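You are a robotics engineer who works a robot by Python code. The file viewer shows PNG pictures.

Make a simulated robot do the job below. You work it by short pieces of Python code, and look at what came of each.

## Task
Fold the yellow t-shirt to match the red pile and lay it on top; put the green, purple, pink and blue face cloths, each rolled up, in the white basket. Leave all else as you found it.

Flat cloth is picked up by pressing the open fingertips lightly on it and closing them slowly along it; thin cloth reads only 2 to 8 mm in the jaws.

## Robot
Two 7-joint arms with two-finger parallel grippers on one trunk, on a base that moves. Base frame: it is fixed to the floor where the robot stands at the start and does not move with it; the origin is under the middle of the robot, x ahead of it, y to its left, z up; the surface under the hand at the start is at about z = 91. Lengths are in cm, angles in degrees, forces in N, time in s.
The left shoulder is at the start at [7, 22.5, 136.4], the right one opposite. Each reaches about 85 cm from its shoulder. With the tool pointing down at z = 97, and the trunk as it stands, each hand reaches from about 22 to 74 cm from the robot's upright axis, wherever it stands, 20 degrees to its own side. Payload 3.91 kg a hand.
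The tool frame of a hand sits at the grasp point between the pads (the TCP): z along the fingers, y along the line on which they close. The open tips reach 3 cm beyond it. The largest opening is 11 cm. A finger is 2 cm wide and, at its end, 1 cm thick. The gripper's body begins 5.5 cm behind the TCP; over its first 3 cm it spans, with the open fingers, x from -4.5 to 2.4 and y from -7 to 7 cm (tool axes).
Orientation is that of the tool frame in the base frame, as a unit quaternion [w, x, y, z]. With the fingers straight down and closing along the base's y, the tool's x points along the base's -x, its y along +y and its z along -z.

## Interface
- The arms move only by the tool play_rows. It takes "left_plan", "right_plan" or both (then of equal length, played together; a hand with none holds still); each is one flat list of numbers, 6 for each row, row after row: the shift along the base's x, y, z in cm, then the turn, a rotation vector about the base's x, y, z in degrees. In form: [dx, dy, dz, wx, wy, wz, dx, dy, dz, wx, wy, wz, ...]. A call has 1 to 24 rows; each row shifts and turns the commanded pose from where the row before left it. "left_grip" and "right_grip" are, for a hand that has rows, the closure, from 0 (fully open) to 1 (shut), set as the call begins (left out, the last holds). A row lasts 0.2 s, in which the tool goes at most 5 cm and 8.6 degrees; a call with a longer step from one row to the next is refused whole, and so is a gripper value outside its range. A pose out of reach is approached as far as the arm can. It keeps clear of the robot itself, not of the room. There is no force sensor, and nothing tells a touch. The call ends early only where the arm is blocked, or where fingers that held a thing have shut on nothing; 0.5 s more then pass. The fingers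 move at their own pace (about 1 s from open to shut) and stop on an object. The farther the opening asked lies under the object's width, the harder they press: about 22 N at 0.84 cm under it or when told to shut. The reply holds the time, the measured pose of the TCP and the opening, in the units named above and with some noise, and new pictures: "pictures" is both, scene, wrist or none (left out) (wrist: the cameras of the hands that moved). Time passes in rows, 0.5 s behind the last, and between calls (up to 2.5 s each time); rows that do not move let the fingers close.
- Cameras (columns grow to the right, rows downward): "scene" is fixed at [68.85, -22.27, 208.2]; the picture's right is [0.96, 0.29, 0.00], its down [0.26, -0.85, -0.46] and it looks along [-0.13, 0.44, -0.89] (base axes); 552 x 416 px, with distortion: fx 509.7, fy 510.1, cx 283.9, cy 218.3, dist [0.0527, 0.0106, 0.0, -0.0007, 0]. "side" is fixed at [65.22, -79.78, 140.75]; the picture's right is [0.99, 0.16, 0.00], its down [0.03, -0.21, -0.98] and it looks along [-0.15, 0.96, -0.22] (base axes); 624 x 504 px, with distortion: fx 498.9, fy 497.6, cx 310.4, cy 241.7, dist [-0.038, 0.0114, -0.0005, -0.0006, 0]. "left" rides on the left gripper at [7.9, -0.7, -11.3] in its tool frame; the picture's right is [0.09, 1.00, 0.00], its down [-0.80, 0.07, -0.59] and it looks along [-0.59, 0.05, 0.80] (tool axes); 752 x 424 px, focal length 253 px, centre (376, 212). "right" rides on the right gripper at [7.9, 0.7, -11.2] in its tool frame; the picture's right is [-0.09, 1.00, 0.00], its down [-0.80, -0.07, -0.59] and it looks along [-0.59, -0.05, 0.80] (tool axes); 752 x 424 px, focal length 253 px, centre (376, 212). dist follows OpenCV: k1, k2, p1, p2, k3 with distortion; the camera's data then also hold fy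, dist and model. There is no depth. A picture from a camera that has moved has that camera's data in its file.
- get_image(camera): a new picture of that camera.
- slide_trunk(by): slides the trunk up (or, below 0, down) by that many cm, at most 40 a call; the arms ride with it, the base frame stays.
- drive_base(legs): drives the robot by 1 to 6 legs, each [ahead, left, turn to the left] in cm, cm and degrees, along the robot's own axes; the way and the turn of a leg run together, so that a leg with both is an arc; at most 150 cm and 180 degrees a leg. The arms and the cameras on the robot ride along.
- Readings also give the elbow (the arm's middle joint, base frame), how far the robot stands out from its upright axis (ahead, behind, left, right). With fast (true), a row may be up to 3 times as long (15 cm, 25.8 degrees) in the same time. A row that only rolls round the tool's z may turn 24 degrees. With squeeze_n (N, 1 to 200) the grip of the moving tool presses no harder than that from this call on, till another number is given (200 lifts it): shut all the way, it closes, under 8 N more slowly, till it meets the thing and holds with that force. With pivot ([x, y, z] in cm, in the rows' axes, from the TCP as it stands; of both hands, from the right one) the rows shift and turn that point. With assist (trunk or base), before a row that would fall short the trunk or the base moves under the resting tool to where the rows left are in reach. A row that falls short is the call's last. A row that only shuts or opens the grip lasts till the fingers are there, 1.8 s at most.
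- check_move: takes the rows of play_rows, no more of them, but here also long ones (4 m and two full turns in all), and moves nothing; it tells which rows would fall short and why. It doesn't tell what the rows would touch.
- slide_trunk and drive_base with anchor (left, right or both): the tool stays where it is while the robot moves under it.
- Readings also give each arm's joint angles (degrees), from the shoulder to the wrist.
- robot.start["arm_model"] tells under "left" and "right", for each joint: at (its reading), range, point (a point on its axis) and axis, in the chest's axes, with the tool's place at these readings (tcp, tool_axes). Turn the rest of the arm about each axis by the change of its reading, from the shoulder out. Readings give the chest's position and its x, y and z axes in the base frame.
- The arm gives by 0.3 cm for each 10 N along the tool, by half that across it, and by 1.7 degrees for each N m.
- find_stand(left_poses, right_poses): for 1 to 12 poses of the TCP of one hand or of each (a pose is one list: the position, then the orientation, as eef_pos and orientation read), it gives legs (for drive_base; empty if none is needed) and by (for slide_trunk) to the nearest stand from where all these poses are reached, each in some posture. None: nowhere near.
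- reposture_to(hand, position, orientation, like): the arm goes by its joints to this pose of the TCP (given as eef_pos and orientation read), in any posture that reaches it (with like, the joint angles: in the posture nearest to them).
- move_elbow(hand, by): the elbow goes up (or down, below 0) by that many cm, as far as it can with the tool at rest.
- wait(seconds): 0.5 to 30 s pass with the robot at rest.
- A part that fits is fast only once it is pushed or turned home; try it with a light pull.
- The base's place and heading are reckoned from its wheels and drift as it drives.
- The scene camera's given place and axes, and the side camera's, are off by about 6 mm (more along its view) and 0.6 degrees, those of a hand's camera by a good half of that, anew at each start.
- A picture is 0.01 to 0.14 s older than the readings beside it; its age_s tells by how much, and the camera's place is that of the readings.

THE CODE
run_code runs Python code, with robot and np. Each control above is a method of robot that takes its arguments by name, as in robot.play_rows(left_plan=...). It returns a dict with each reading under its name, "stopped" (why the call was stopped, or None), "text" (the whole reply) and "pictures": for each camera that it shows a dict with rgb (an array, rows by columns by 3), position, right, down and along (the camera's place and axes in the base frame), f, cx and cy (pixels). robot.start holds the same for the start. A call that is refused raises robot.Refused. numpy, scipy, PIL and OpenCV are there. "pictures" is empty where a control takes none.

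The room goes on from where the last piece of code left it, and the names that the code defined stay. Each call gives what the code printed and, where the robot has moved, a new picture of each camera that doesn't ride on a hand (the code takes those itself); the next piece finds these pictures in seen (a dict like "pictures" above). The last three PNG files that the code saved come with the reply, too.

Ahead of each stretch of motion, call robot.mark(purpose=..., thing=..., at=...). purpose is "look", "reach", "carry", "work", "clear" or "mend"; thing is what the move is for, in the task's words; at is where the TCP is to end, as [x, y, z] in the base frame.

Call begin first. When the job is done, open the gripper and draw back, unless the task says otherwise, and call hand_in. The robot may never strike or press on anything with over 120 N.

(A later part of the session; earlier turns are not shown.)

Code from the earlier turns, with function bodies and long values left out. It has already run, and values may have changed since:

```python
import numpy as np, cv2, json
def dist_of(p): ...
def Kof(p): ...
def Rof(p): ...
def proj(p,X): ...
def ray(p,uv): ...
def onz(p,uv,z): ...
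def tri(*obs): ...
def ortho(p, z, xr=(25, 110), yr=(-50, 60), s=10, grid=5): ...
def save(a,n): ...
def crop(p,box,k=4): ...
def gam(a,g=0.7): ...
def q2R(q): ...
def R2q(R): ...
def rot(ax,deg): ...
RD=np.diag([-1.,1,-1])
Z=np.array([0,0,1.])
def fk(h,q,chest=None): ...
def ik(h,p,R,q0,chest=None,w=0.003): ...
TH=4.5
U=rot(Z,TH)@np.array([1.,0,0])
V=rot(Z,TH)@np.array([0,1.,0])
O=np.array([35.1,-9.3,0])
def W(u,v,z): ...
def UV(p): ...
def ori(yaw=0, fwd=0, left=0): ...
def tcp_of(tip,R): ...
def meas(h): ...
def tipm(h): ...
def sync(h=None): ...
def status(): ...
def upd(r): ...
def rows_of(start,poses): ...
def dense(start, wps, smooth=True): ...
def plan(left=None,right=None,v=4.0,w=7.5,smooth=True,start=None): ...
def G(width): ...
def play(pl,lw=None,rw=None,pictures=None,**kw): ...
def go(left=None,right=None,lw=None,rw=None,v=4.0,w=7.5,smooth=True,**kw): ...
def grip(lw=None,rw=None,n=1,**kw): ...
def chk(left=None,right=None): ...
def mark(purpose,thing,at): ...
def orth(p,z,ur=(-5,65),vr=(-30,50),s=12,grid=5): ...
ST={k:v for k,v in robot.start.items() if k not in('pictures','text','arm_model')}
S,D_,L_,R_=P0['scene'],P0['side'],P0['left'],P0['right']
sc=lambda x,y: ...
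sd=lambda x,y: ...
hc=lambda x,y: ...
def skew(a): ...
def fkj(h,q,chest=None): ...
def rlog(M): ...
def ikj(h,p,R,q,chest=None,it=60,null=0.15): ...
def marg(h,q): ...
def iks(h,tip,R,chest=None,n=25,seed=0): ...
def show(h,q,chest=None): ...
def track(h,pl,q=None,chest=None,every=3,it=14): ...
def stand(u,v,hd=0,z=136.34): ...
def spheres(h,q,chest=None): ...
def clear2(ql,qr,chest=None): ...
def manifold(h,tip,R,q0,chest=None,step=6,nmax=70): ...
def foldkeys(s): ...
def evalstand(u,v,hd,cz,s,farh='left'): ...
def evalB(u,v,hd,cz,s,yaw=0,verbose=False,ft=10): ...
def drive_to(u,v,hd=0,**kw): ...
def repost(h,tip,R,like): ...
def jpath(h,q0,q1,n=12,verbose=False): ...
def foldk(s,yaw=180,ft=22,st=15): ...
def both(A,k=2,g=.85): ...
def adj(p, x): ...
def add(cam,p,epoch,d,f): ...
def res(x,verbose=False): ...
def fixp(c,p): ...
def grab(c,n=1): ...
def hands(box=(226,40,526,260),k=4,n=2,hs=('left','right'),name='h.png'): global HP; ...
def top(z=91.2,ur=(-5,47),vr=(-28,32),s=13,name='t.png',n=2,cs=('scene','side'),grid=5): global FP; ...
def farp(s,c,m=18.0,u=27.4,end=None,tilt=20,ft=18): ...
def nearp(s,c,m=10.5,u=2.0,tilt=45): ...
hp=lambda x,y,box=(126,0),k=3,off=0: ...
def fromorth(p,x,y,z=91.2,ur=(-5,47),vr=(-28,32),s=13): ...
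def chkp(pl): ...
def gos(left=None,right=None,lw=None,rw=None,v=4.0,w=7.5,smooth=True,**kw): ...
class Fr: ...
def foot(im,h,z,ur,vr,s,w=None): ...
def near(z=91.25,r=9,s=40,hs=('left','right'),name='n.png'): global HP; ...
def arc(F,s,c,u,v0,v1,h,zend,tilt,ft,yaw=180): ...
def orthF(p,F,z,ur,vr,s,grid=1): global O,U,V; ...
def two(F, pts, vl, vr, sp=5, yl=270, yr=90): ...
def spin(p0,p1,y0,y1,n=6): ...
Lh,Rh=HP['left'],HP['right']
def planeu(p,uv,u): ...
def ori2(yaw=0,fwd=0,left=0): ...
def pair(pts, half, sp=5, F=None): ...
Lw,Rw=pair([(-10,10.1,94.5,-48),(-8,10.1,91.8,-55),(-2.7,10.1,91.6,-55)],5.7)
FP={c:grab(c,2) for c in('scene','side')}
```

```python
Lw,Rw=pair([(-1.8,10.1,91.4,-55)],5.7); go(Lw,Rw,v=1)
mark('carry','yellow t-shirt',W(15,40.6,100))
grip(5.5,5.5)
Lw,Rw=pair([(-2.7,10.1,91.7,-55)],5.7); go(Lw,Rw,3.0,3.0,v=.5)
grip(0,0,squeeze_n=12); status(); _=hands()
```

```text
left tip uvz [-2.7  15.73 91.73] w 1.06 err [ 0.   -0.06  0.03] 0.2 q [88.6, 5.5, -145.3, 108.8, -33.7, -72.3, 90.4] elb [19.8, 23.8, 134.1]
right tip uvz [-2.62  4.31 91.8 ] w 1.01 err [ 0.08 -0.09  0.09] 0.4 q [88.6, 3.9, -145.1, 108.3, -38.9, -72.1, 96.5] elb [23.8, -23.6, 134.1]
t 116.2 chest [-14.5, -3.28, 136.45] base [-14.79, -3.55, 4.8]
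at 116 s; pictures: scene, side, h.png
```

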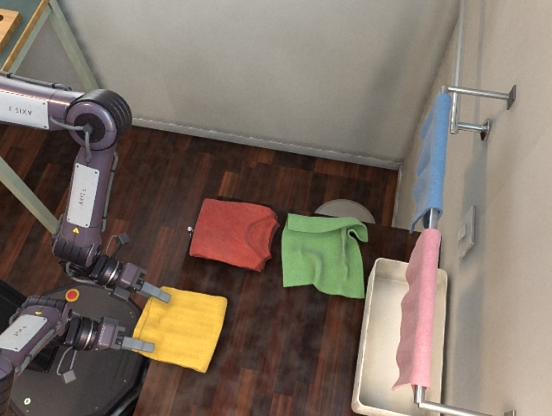

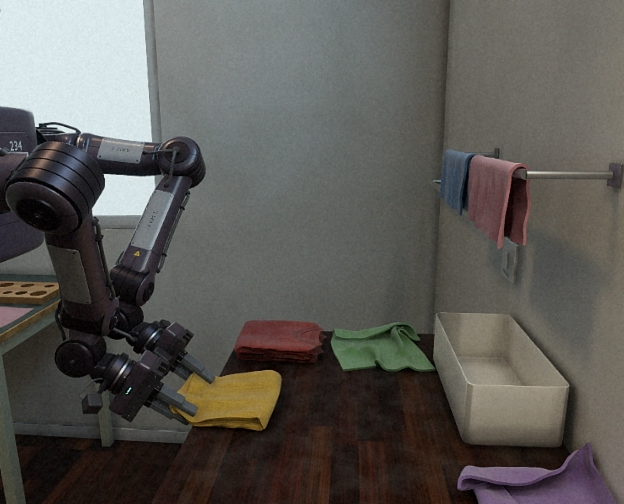

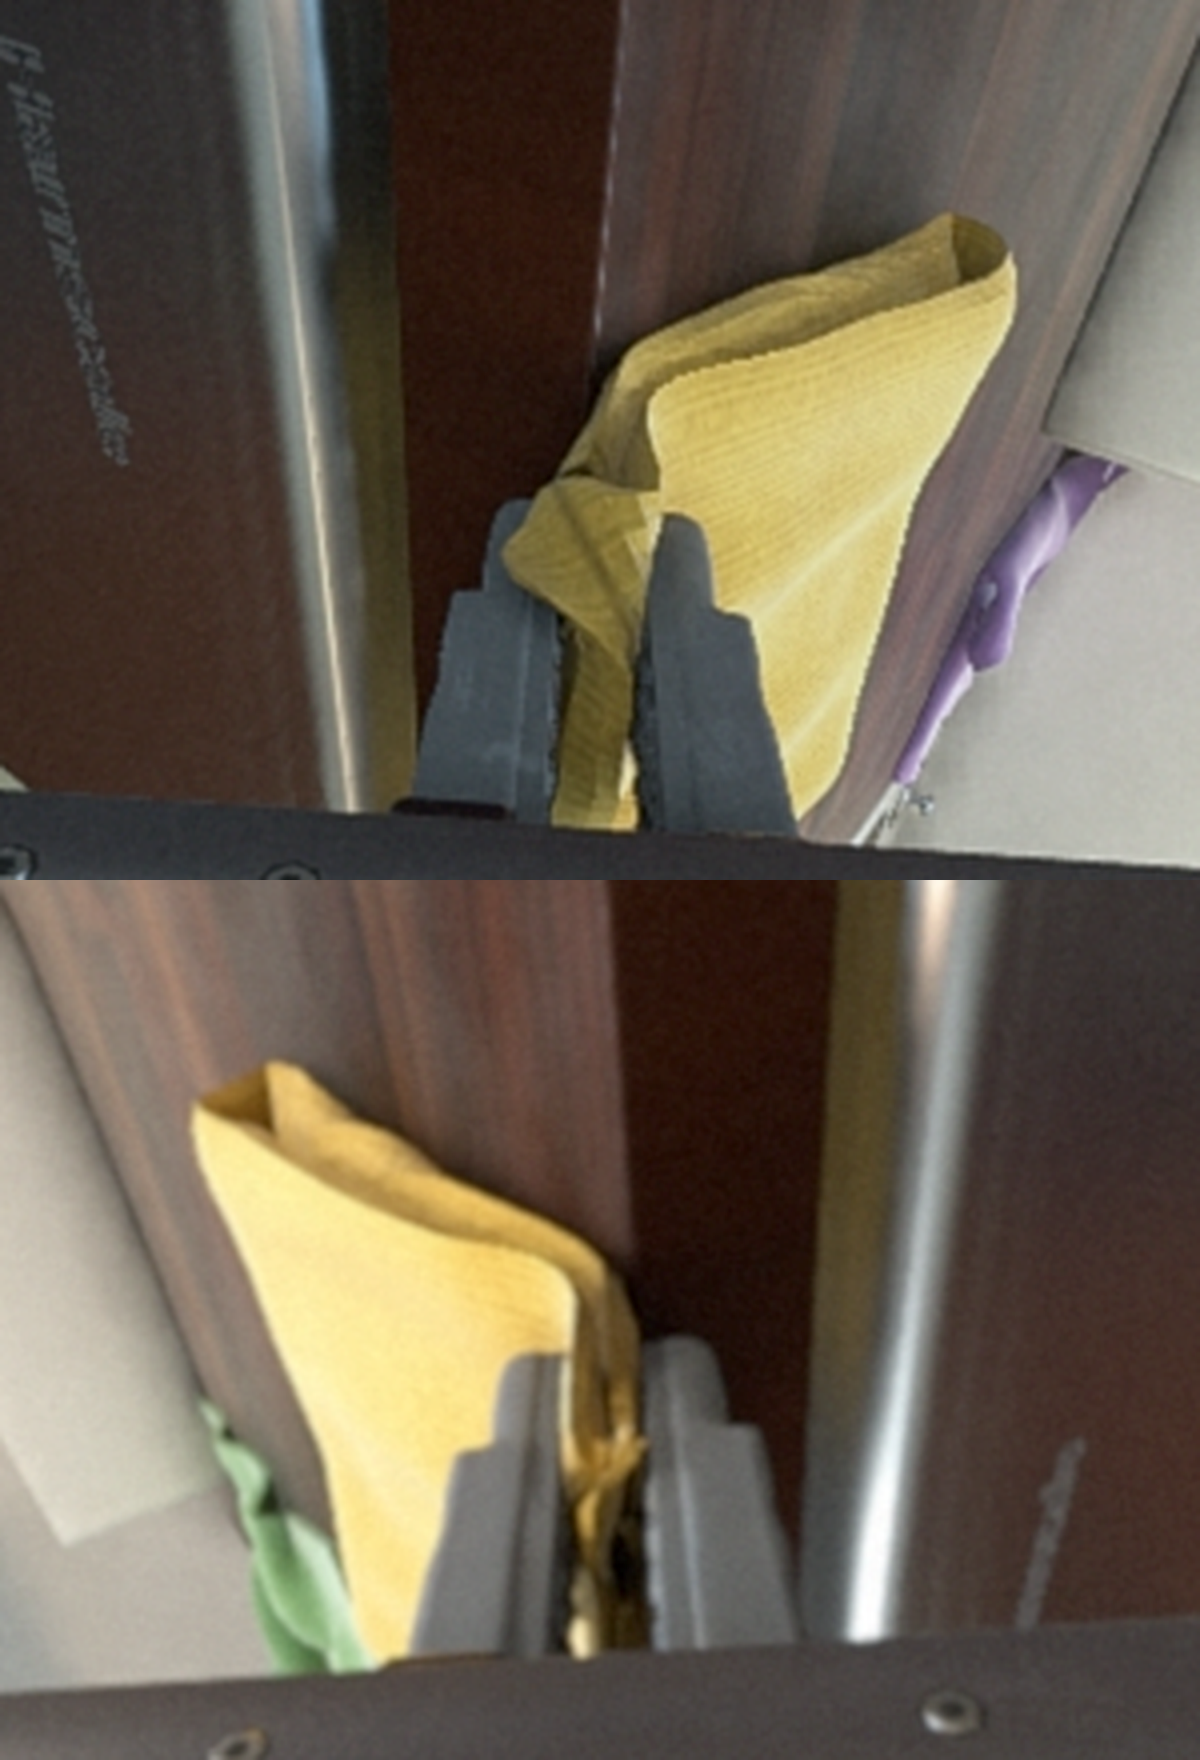

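```python
Lw,Rw=pair([(-2.3,10.1,95.5,-48),(-0.5,10.1,102,-35),(0.3,10.1,107.5,-25),(-4,10.1,111.3,-20),(-10,10.1,112.5,-18)],5.7)
gos(Lw,Rw,v=2.5,w=5); status(); _=hands(box=(126,0,626,260),k=3)
```

```text
left tip uvz [-10.01  15.75 112.54] w 0.94 err [-0.01 -0.06  0.04] 0.2 q [120.7, 28.8, -109.3, 132.0, -68.1, -1.5, 101.0] elb [12.7, 34.4, 149.7]
right tip uvz [-10.04   4.42 112.47] w 0.92 err [-0.05  0.03 -0.03] 0.3 q [120.6, 28.3, -109.2, 131.9, -68.3, -1.6, 101.8] elb [18.6, -35.7, 149.7]
t 120.0 chest [-14.51, -3.3, 136.4] base [-14.79, -3.56, 4.8]
at 120 s; pictures: scene, side, h.png
```

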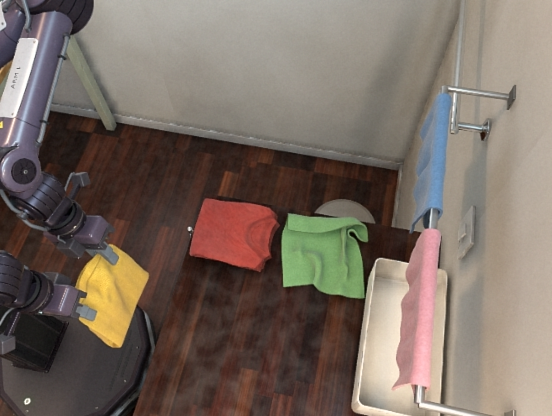

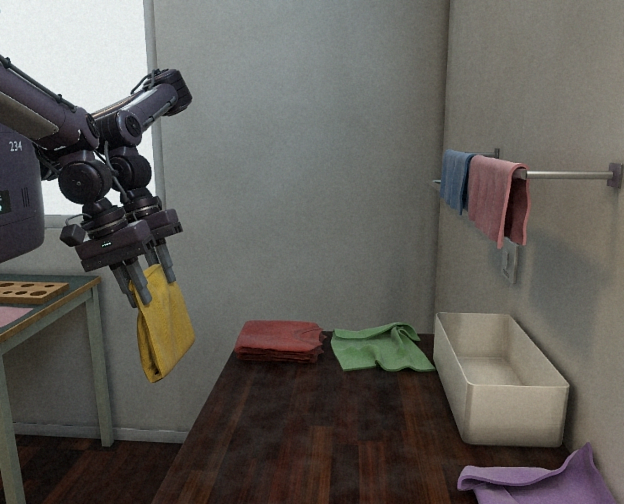

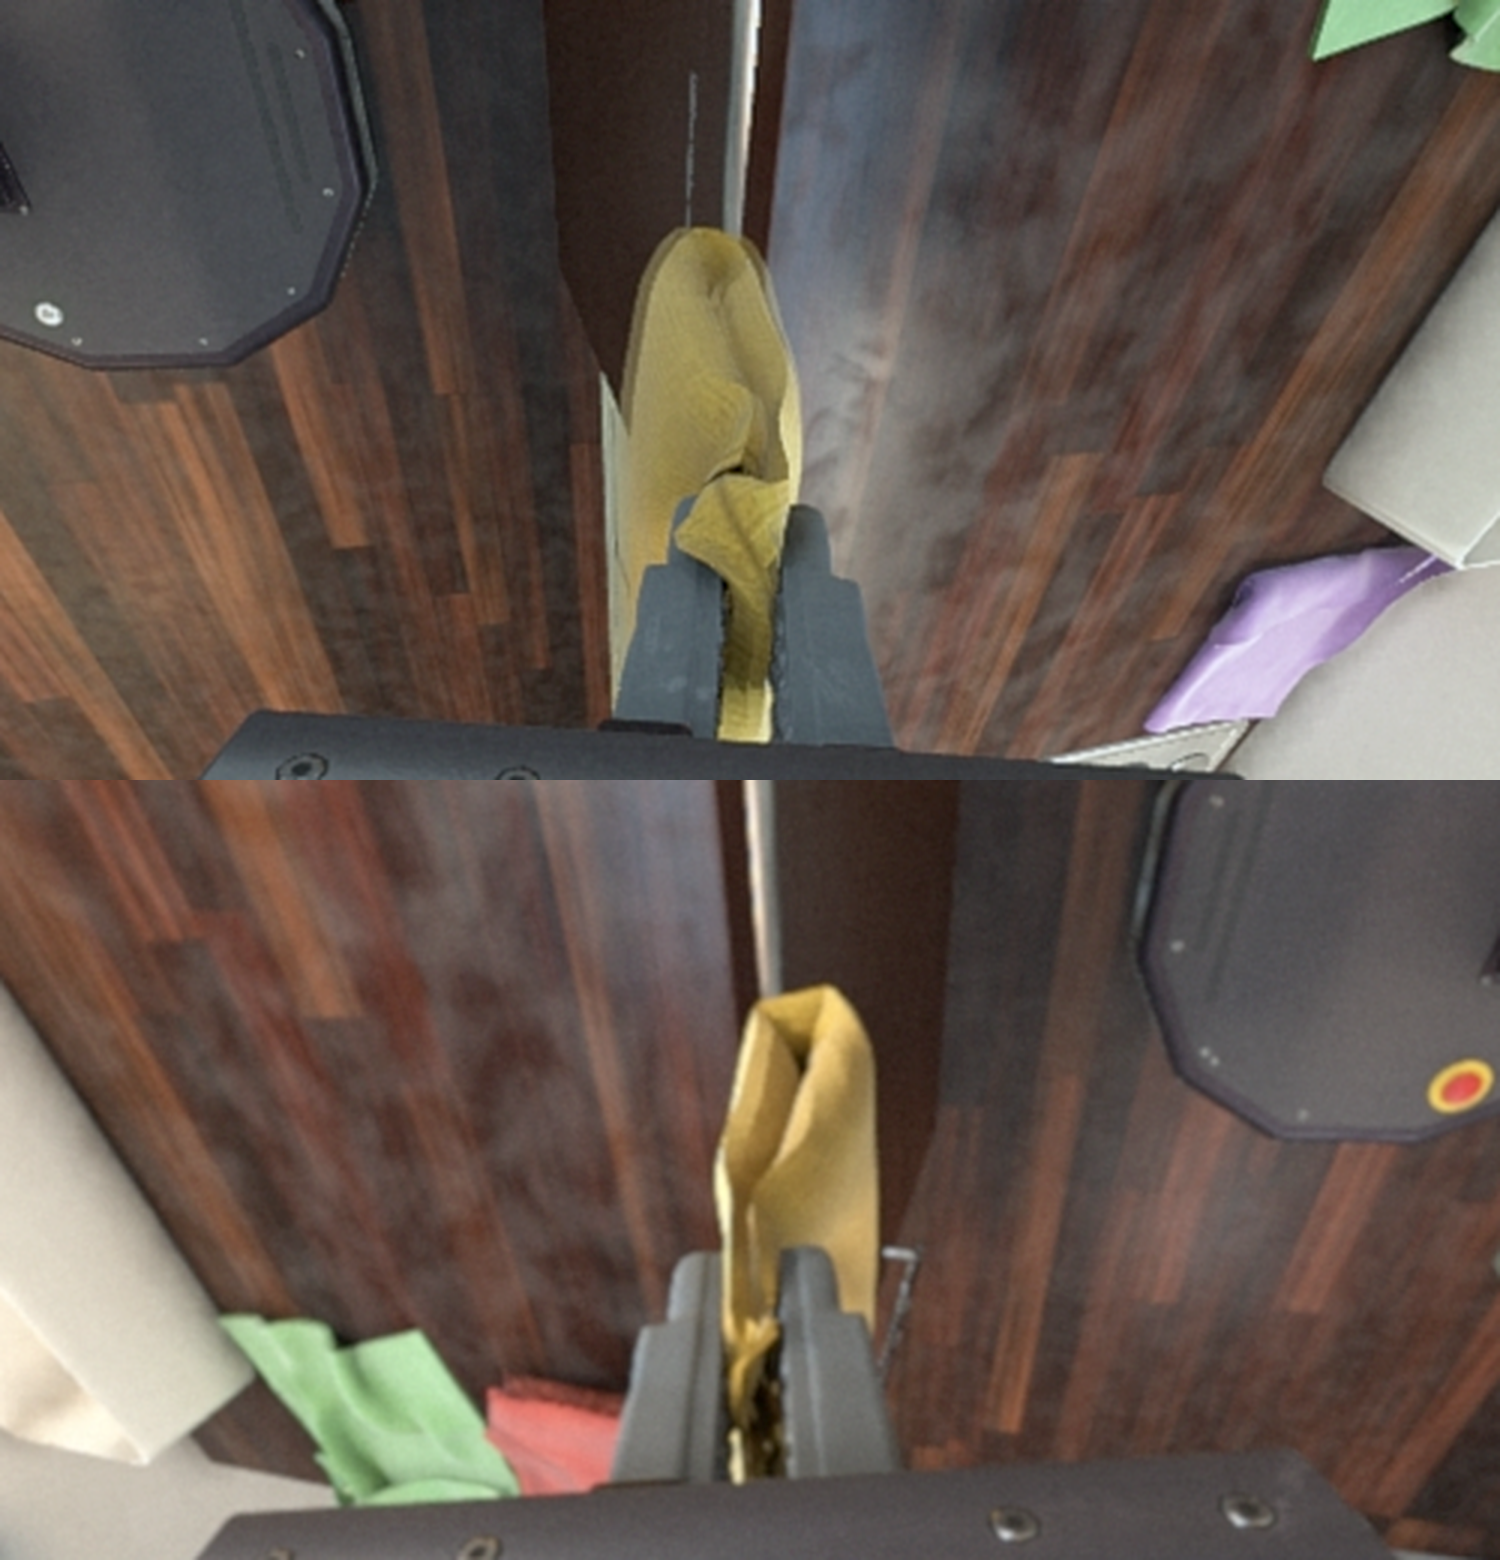

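```python
print(onz(S,(111,129),0))
b=UV(np.r_[ST['robot x, y, heading'][:2],0]); print(b)
r=drive_to(b[0]+9.8,b[1]+24.8,0.3); status()
r=upd(robot.wait(seconds=0.5))
_=hands(box=(0,0,752,280),k=2,n=1)
FP={c:grab(c,2) for c in('scene','side')}; save(gam(crop(FP['side'],(170,230,380,380),6),.8),'a.png')
save(np.hstack([orth(p,94.4,(-5,28),(20,50),13,5) for p in(FP['scene'],FP['side'],HP['left'],HP['right'])]),'t.png')
```

```text
[-58.88702422 102.75896257   0.        ]
[-49.29   9.64   0.  ]
leg [9.93, 24.75, 0.0]
left tip uvz [ -0.27  40.69 112.51] w 0.94 err [0. 0. 0.] 0.0 q [120.7, 28.7, -109.3, 132.0, -68.1, -1.5, 101.1] elb [20.4, 59.9, 149.7]
right tip uvz [ -0.21  29.37 112.42] w 0.92 err [0. 0. 0.] 0.0 q [120.5, 28.3, -109.3, 131.9, -68.3, -1.6, 101.7] elb [26.5, -10.2, 149.7]
t 123.0 chest [-6.68, 22.24, 136.4] base [-7.27, 22.31, 4.7]
at 124 s; pictures: scene, side, h.png, a.png, t.png
```

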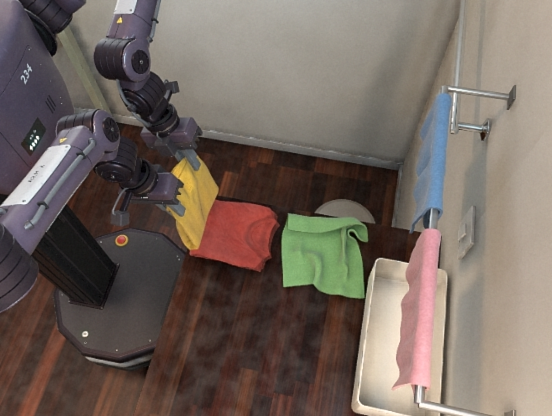

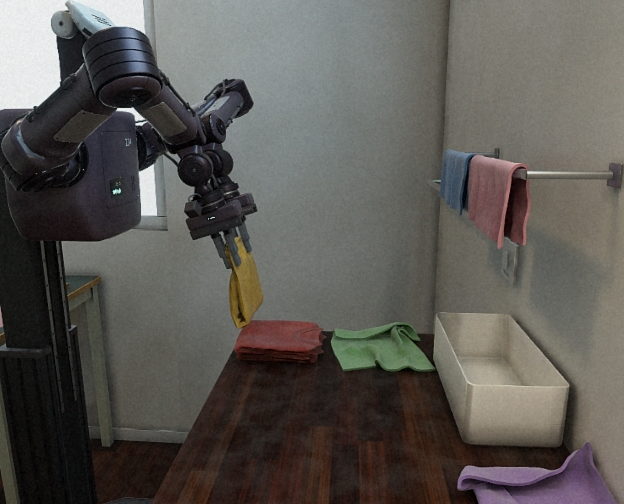

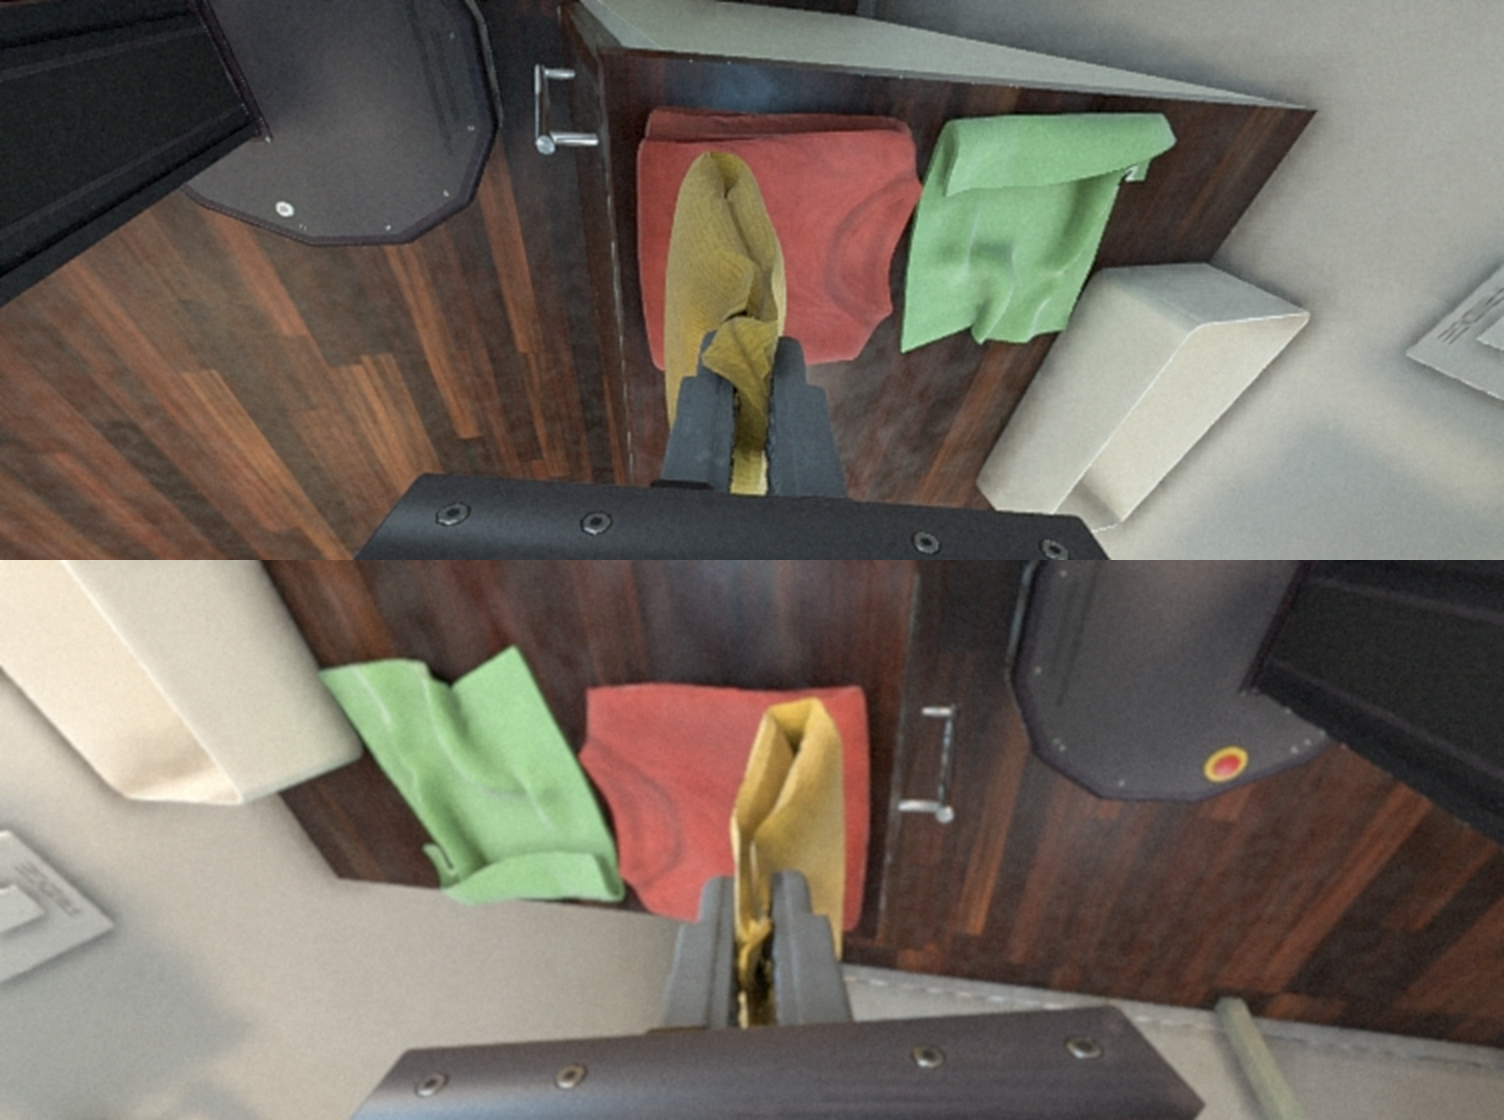

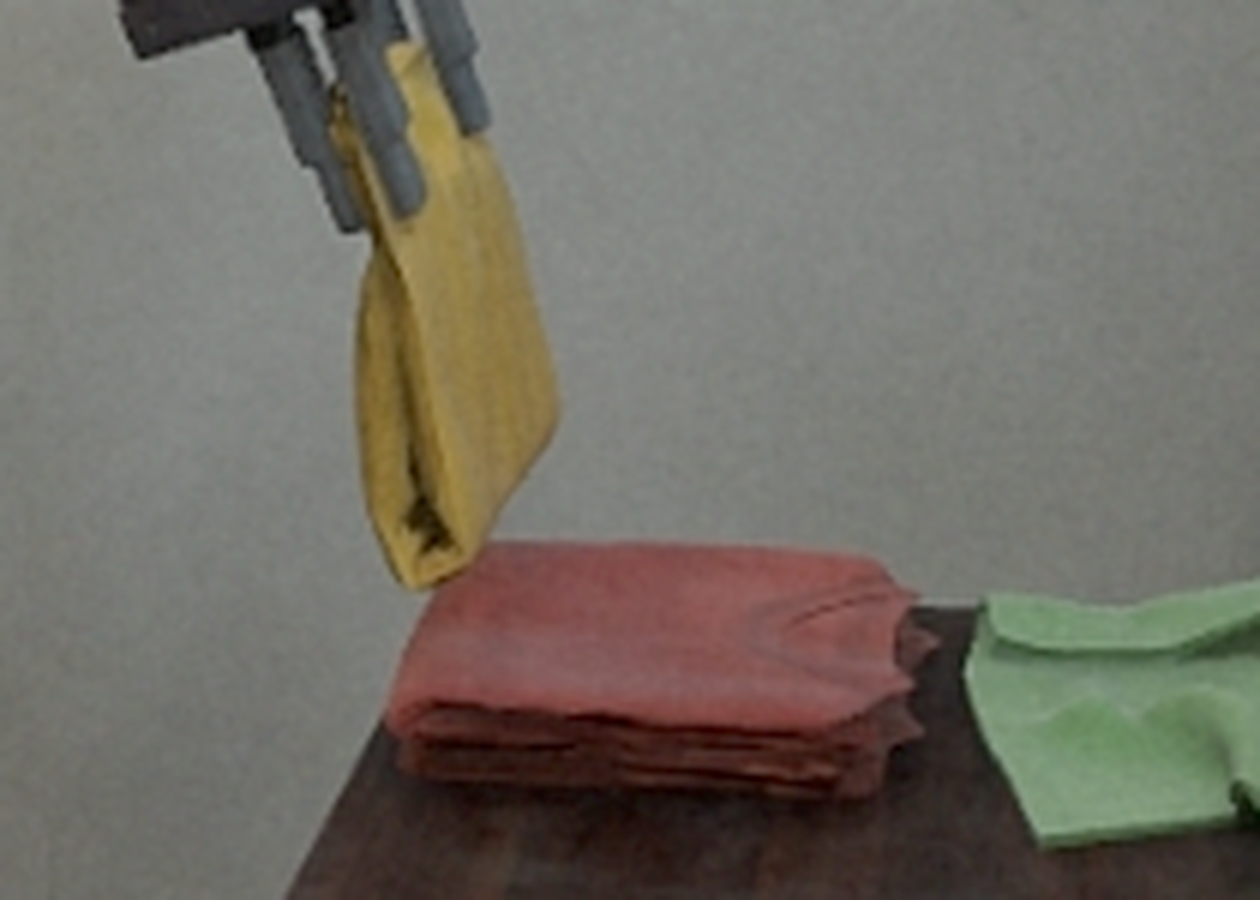

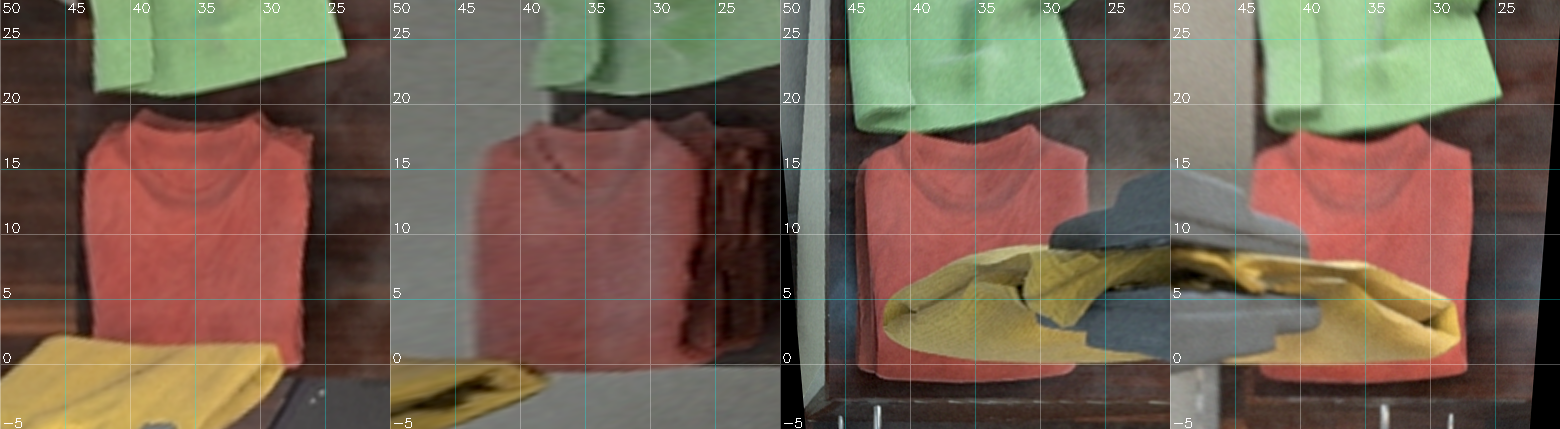

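```python
def planev(p,uv,v):
    o,d=ray(p,uv); t=(v-(o-O)@V)/(d@V); return UV(o+t*d)
print(planev(FP['side'],(170+415/6,230+590/6),26.5),planev(FP['side'],(170+465/6,230+565/6),26.5))
pts=[(-1.6,35.0,110.4,-9),(0,35.0,108.8,-3),(4.5,35.0,107.3,5),(9,35.0,103.8,13),(12,35.0,99.8,20),(13.2,35.0,96.8,25)]
Lw,Rw=pair(pts,5.7); print(chkp(plan(Lw,Rw,2,5)))
Lw,Rw=pair(pts[:4],5.7); gos(Lw,Rw,v=2,w=5); status()
_=hands(box=(126,0,626,260),k=3,n=1)
FP={c:grab(c,2) for c in('scene','side')}; save(gam(crop(FP['side'],(170,230,380,380),6),.8),'a.png')
save(np.hstack([orth(p,95.5,(-5,28),(20,50),13,5) for p in(FP['scene'],FP['side'],HP['left'],HP['right'])]),'t.png')
```

```text
[ 1.28 26.5  99.12] [  3.12  26.5  100.13]
True
left tip uvz [  9.18  40.67 103.73] w 0.85 err [ 0.17 -0.01 -0.07] 0.2 q [105.0, 14.6, -120.6, 81.5, -65.8, 31.7, 66.9] elb [25.9, 53.4, 143.1]
right tip uvz [  9.25  29.21 103.73] w 0.9 err [ 0.27 -0.08 -0.07] 0.2 q [104.7, 14.7, -120.3, 81.2, -66.1, 31.8, 67.4] elb [30.8, -3.2, 143.0]
t 126.8 chest [-6.51, 22.14, 136.45] base [-7.27, 22.31, 4.7]
at 128 s; pictures: scene, side, h.png, a.png, t.png
```

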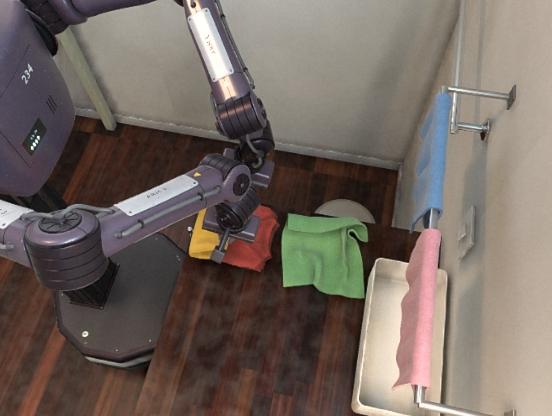

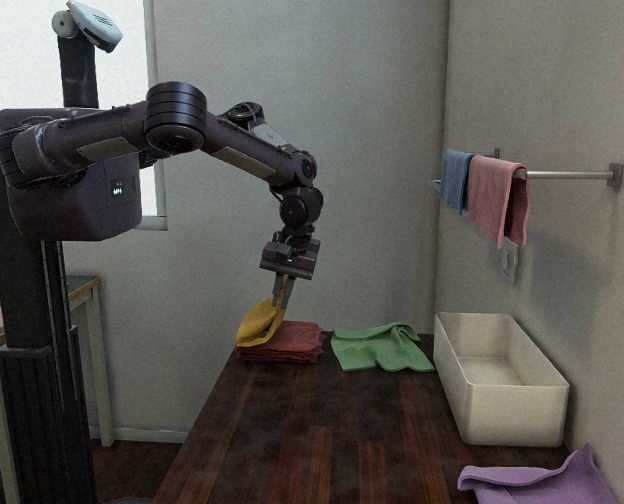

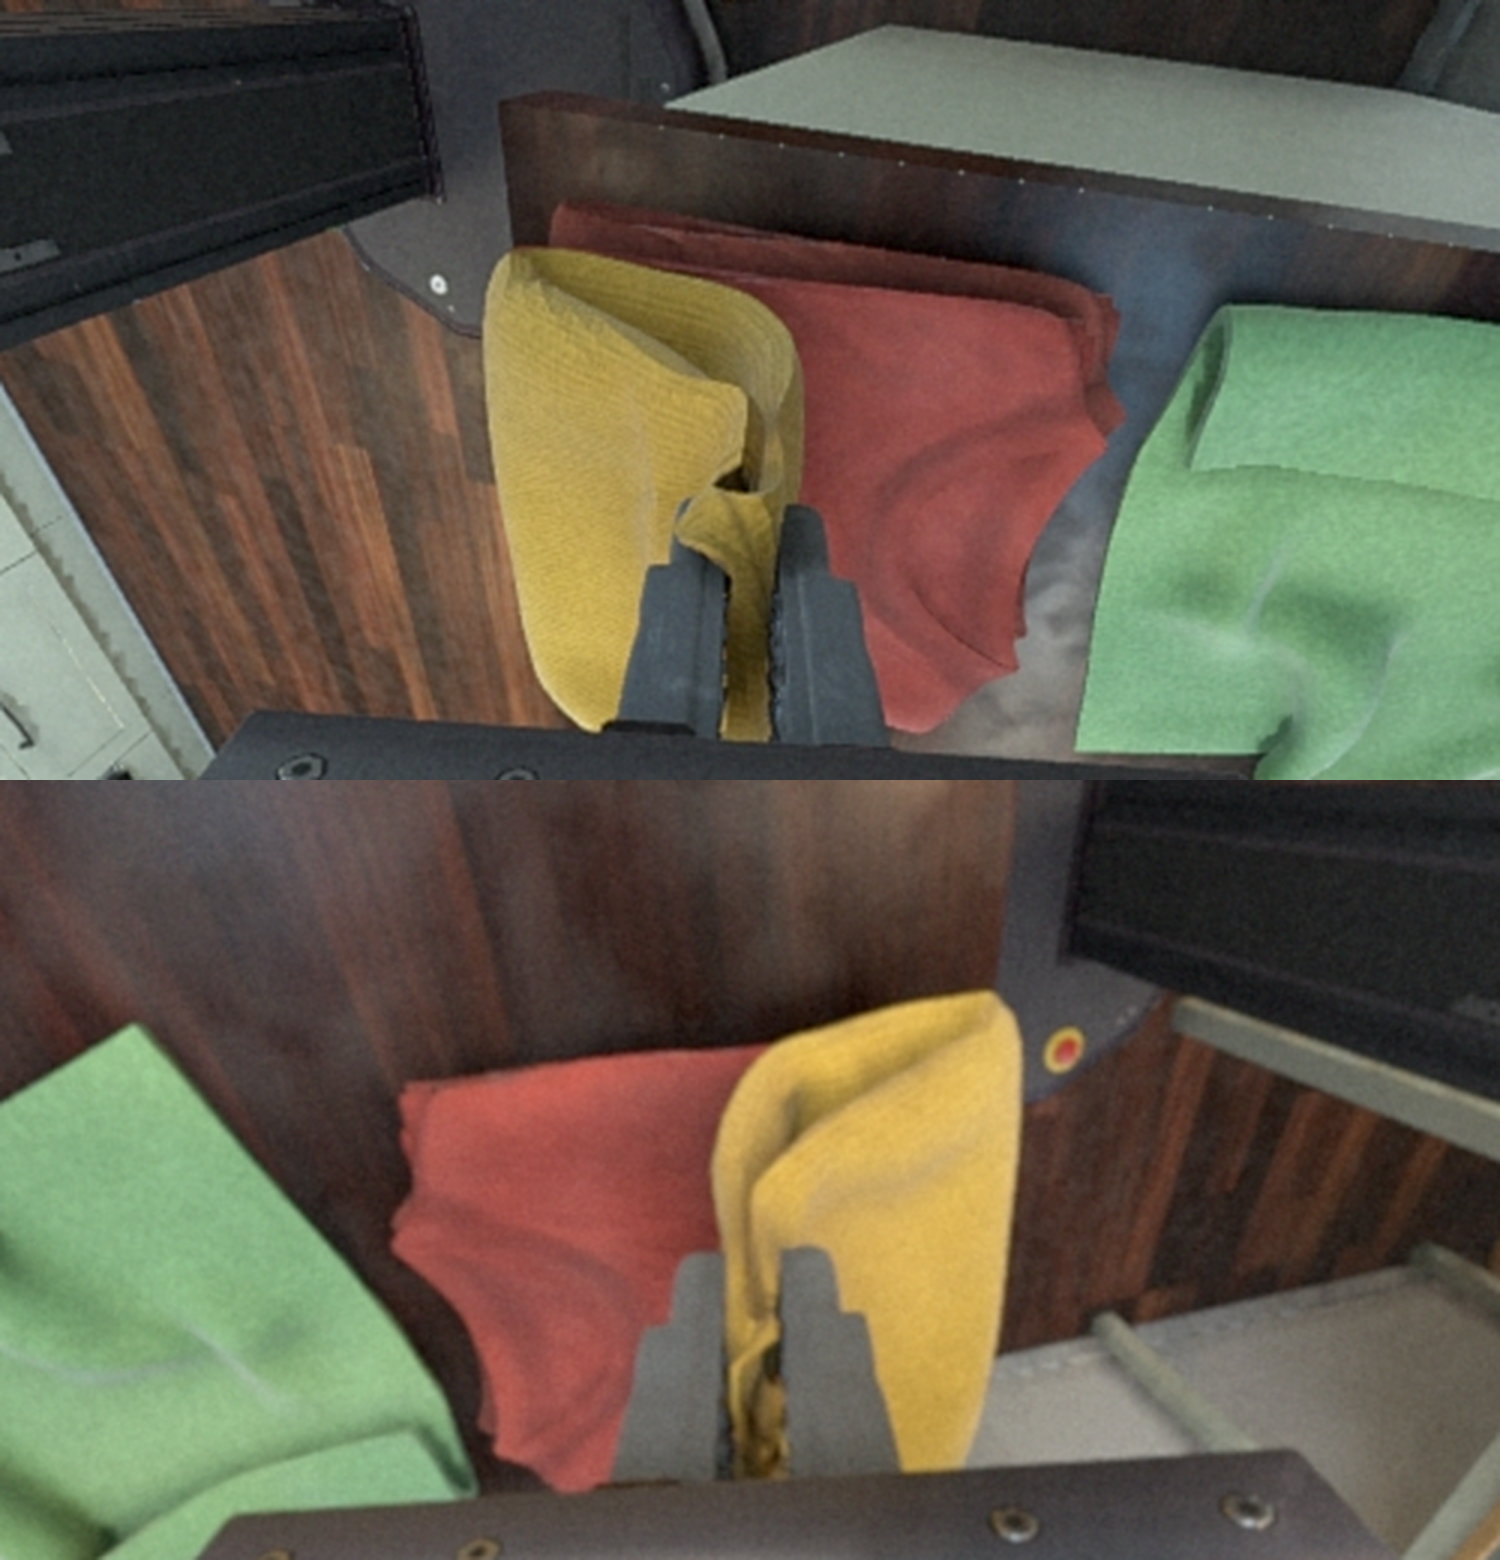

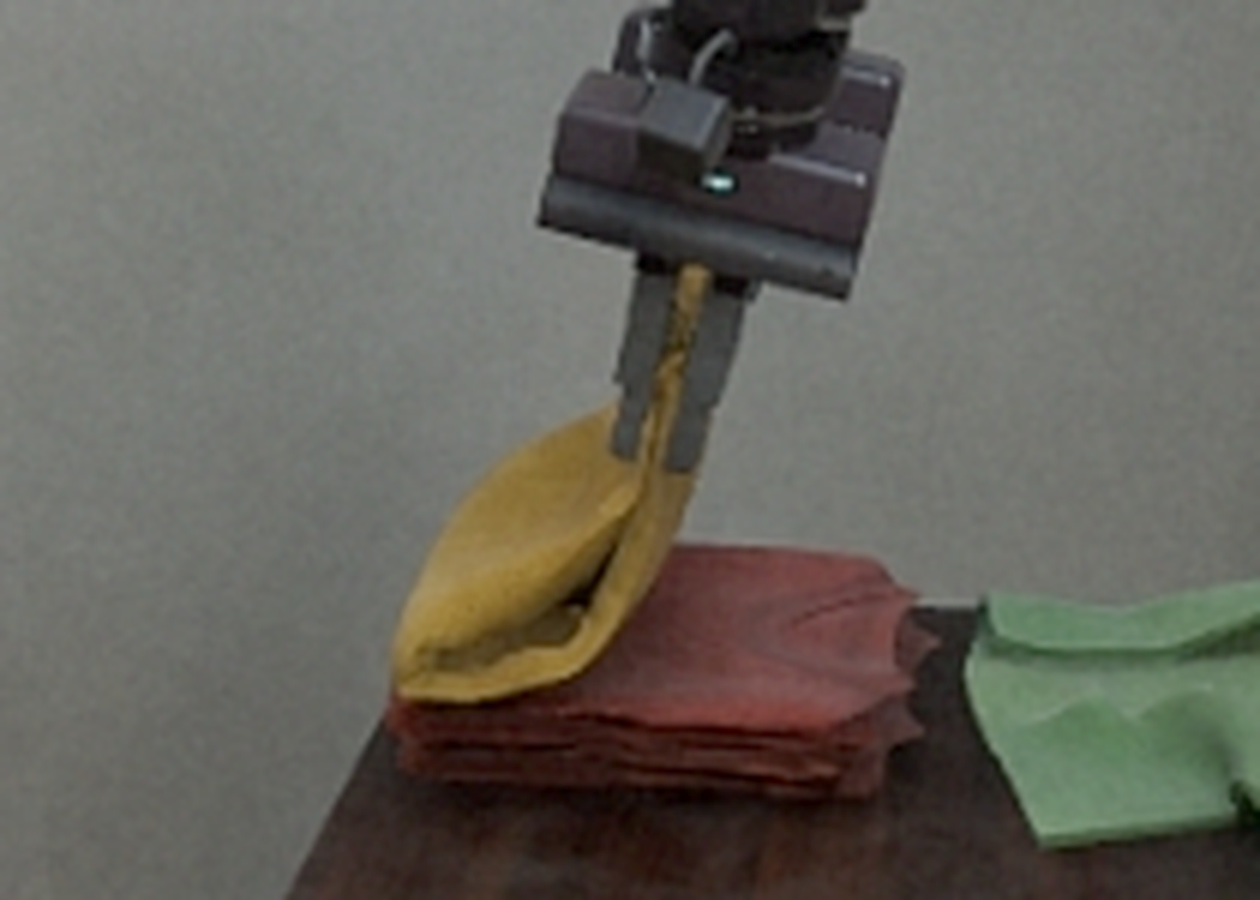

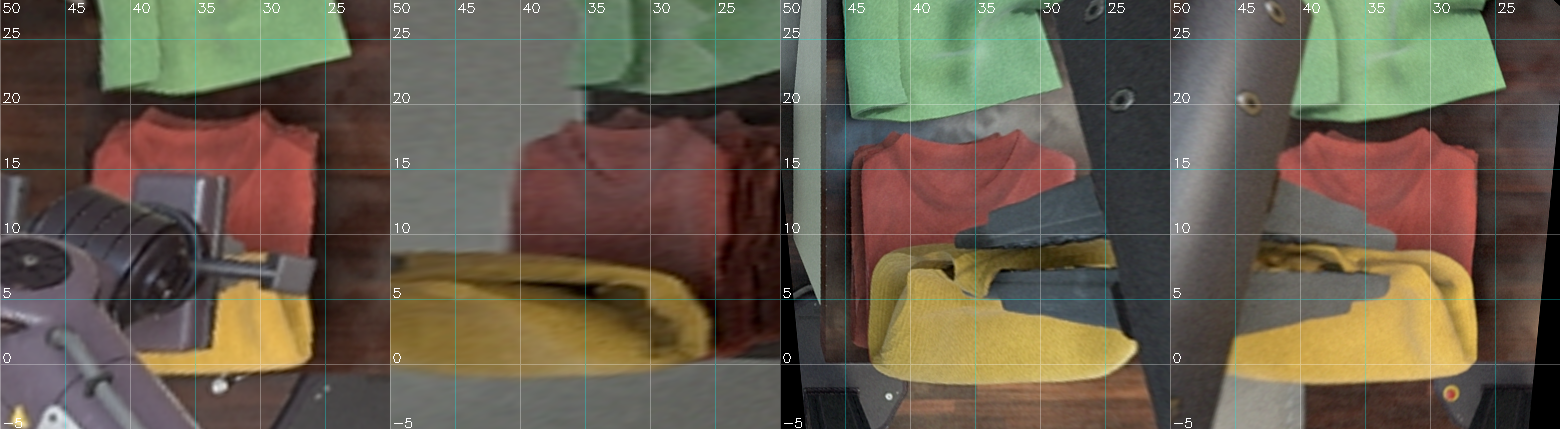

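```python
for f in [32,28,25]:
    Lw,Rw=pair([(11.2,35.0,100.2,f*.7),(12.3,35.0,97.0,f)],5.7)
    if chkp(plan(Lw,Rw,2,5)): break
print(f); gos(Lw,Rw,v=2,w=5); mark('clear','yellow t-shirt',W(20,40.7,103)); grip(3.2,3.2); status()
_=hands(box=(126,0,626,260),k=3,n=1)
FP={c:grab(c,2) for c in('scene','side')}; save(gam(crop(FP['side'],(190,260,380,380),7),.8),'a.png')
save(np.hstack([orth(p,96,(-5,28),(20,50),13,5) for p in(FP['scene'],FP['side'],HP['left'],HP['right'])]),'t.png')
```

```text
left hand would fall short: row 5, 6 (row 5: the arm would meet the other arm; short by 0.9 cm and 2.0 degrees; the last pose is in reach with the trunk moved by 5.0 cm; with assist the robot looks for a place from which the rows are in reach)
right hand would fall short: row 5, 6 (row 5: the arm would meet the other arm; short by 0.9 cm and 2.0 degrees; another posture of the arm reaches the last pose; with assist the robot looks for a place from which the rows are in reach)
left hand would fall short: row 6 (row 6: joint 3 at its end (1 is at the shoulder); short by 0.4 cm and 1.0 degrees; the last pose is in reach with the trunk moved by 5.0 cm; with assist the robot looks for a place from which the rows are in reach)
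right hand would fall short: row 6 (row 6: joint 3 at its end (1 is at the shoulder); short by 0.3 cm and 1.0 degrees; the last pose is in reach with the trunk moved by -5.0 cm; with assist the robot looks for a place from which the rows are in reach)
25
left tip uvz [12.36 40.6  97.05] w 3.24 err [ 0.04 -0.09  0.06] 0.5 q [95.4, -5.2, -143.0, 49.4, -57.1, 60.2, 59.7] elb [27.8, 43.7, 137.7]
right tip uvz [12.38 29.18 97.01] w 3.2 err [ 0.1  -0.1   0.01] 0.3 q [96.2, -5.2, -145.2, 50.7, -53.2, 61.9, 63.3] elb [31.0, 6.7, 138.1]
t 136.7 chest [-6.48, 22.15, 136.47] base [-7.27, 22.31, 4.7]
at 137 s; pictures: scene, side, h.png, a.png, t.png
```

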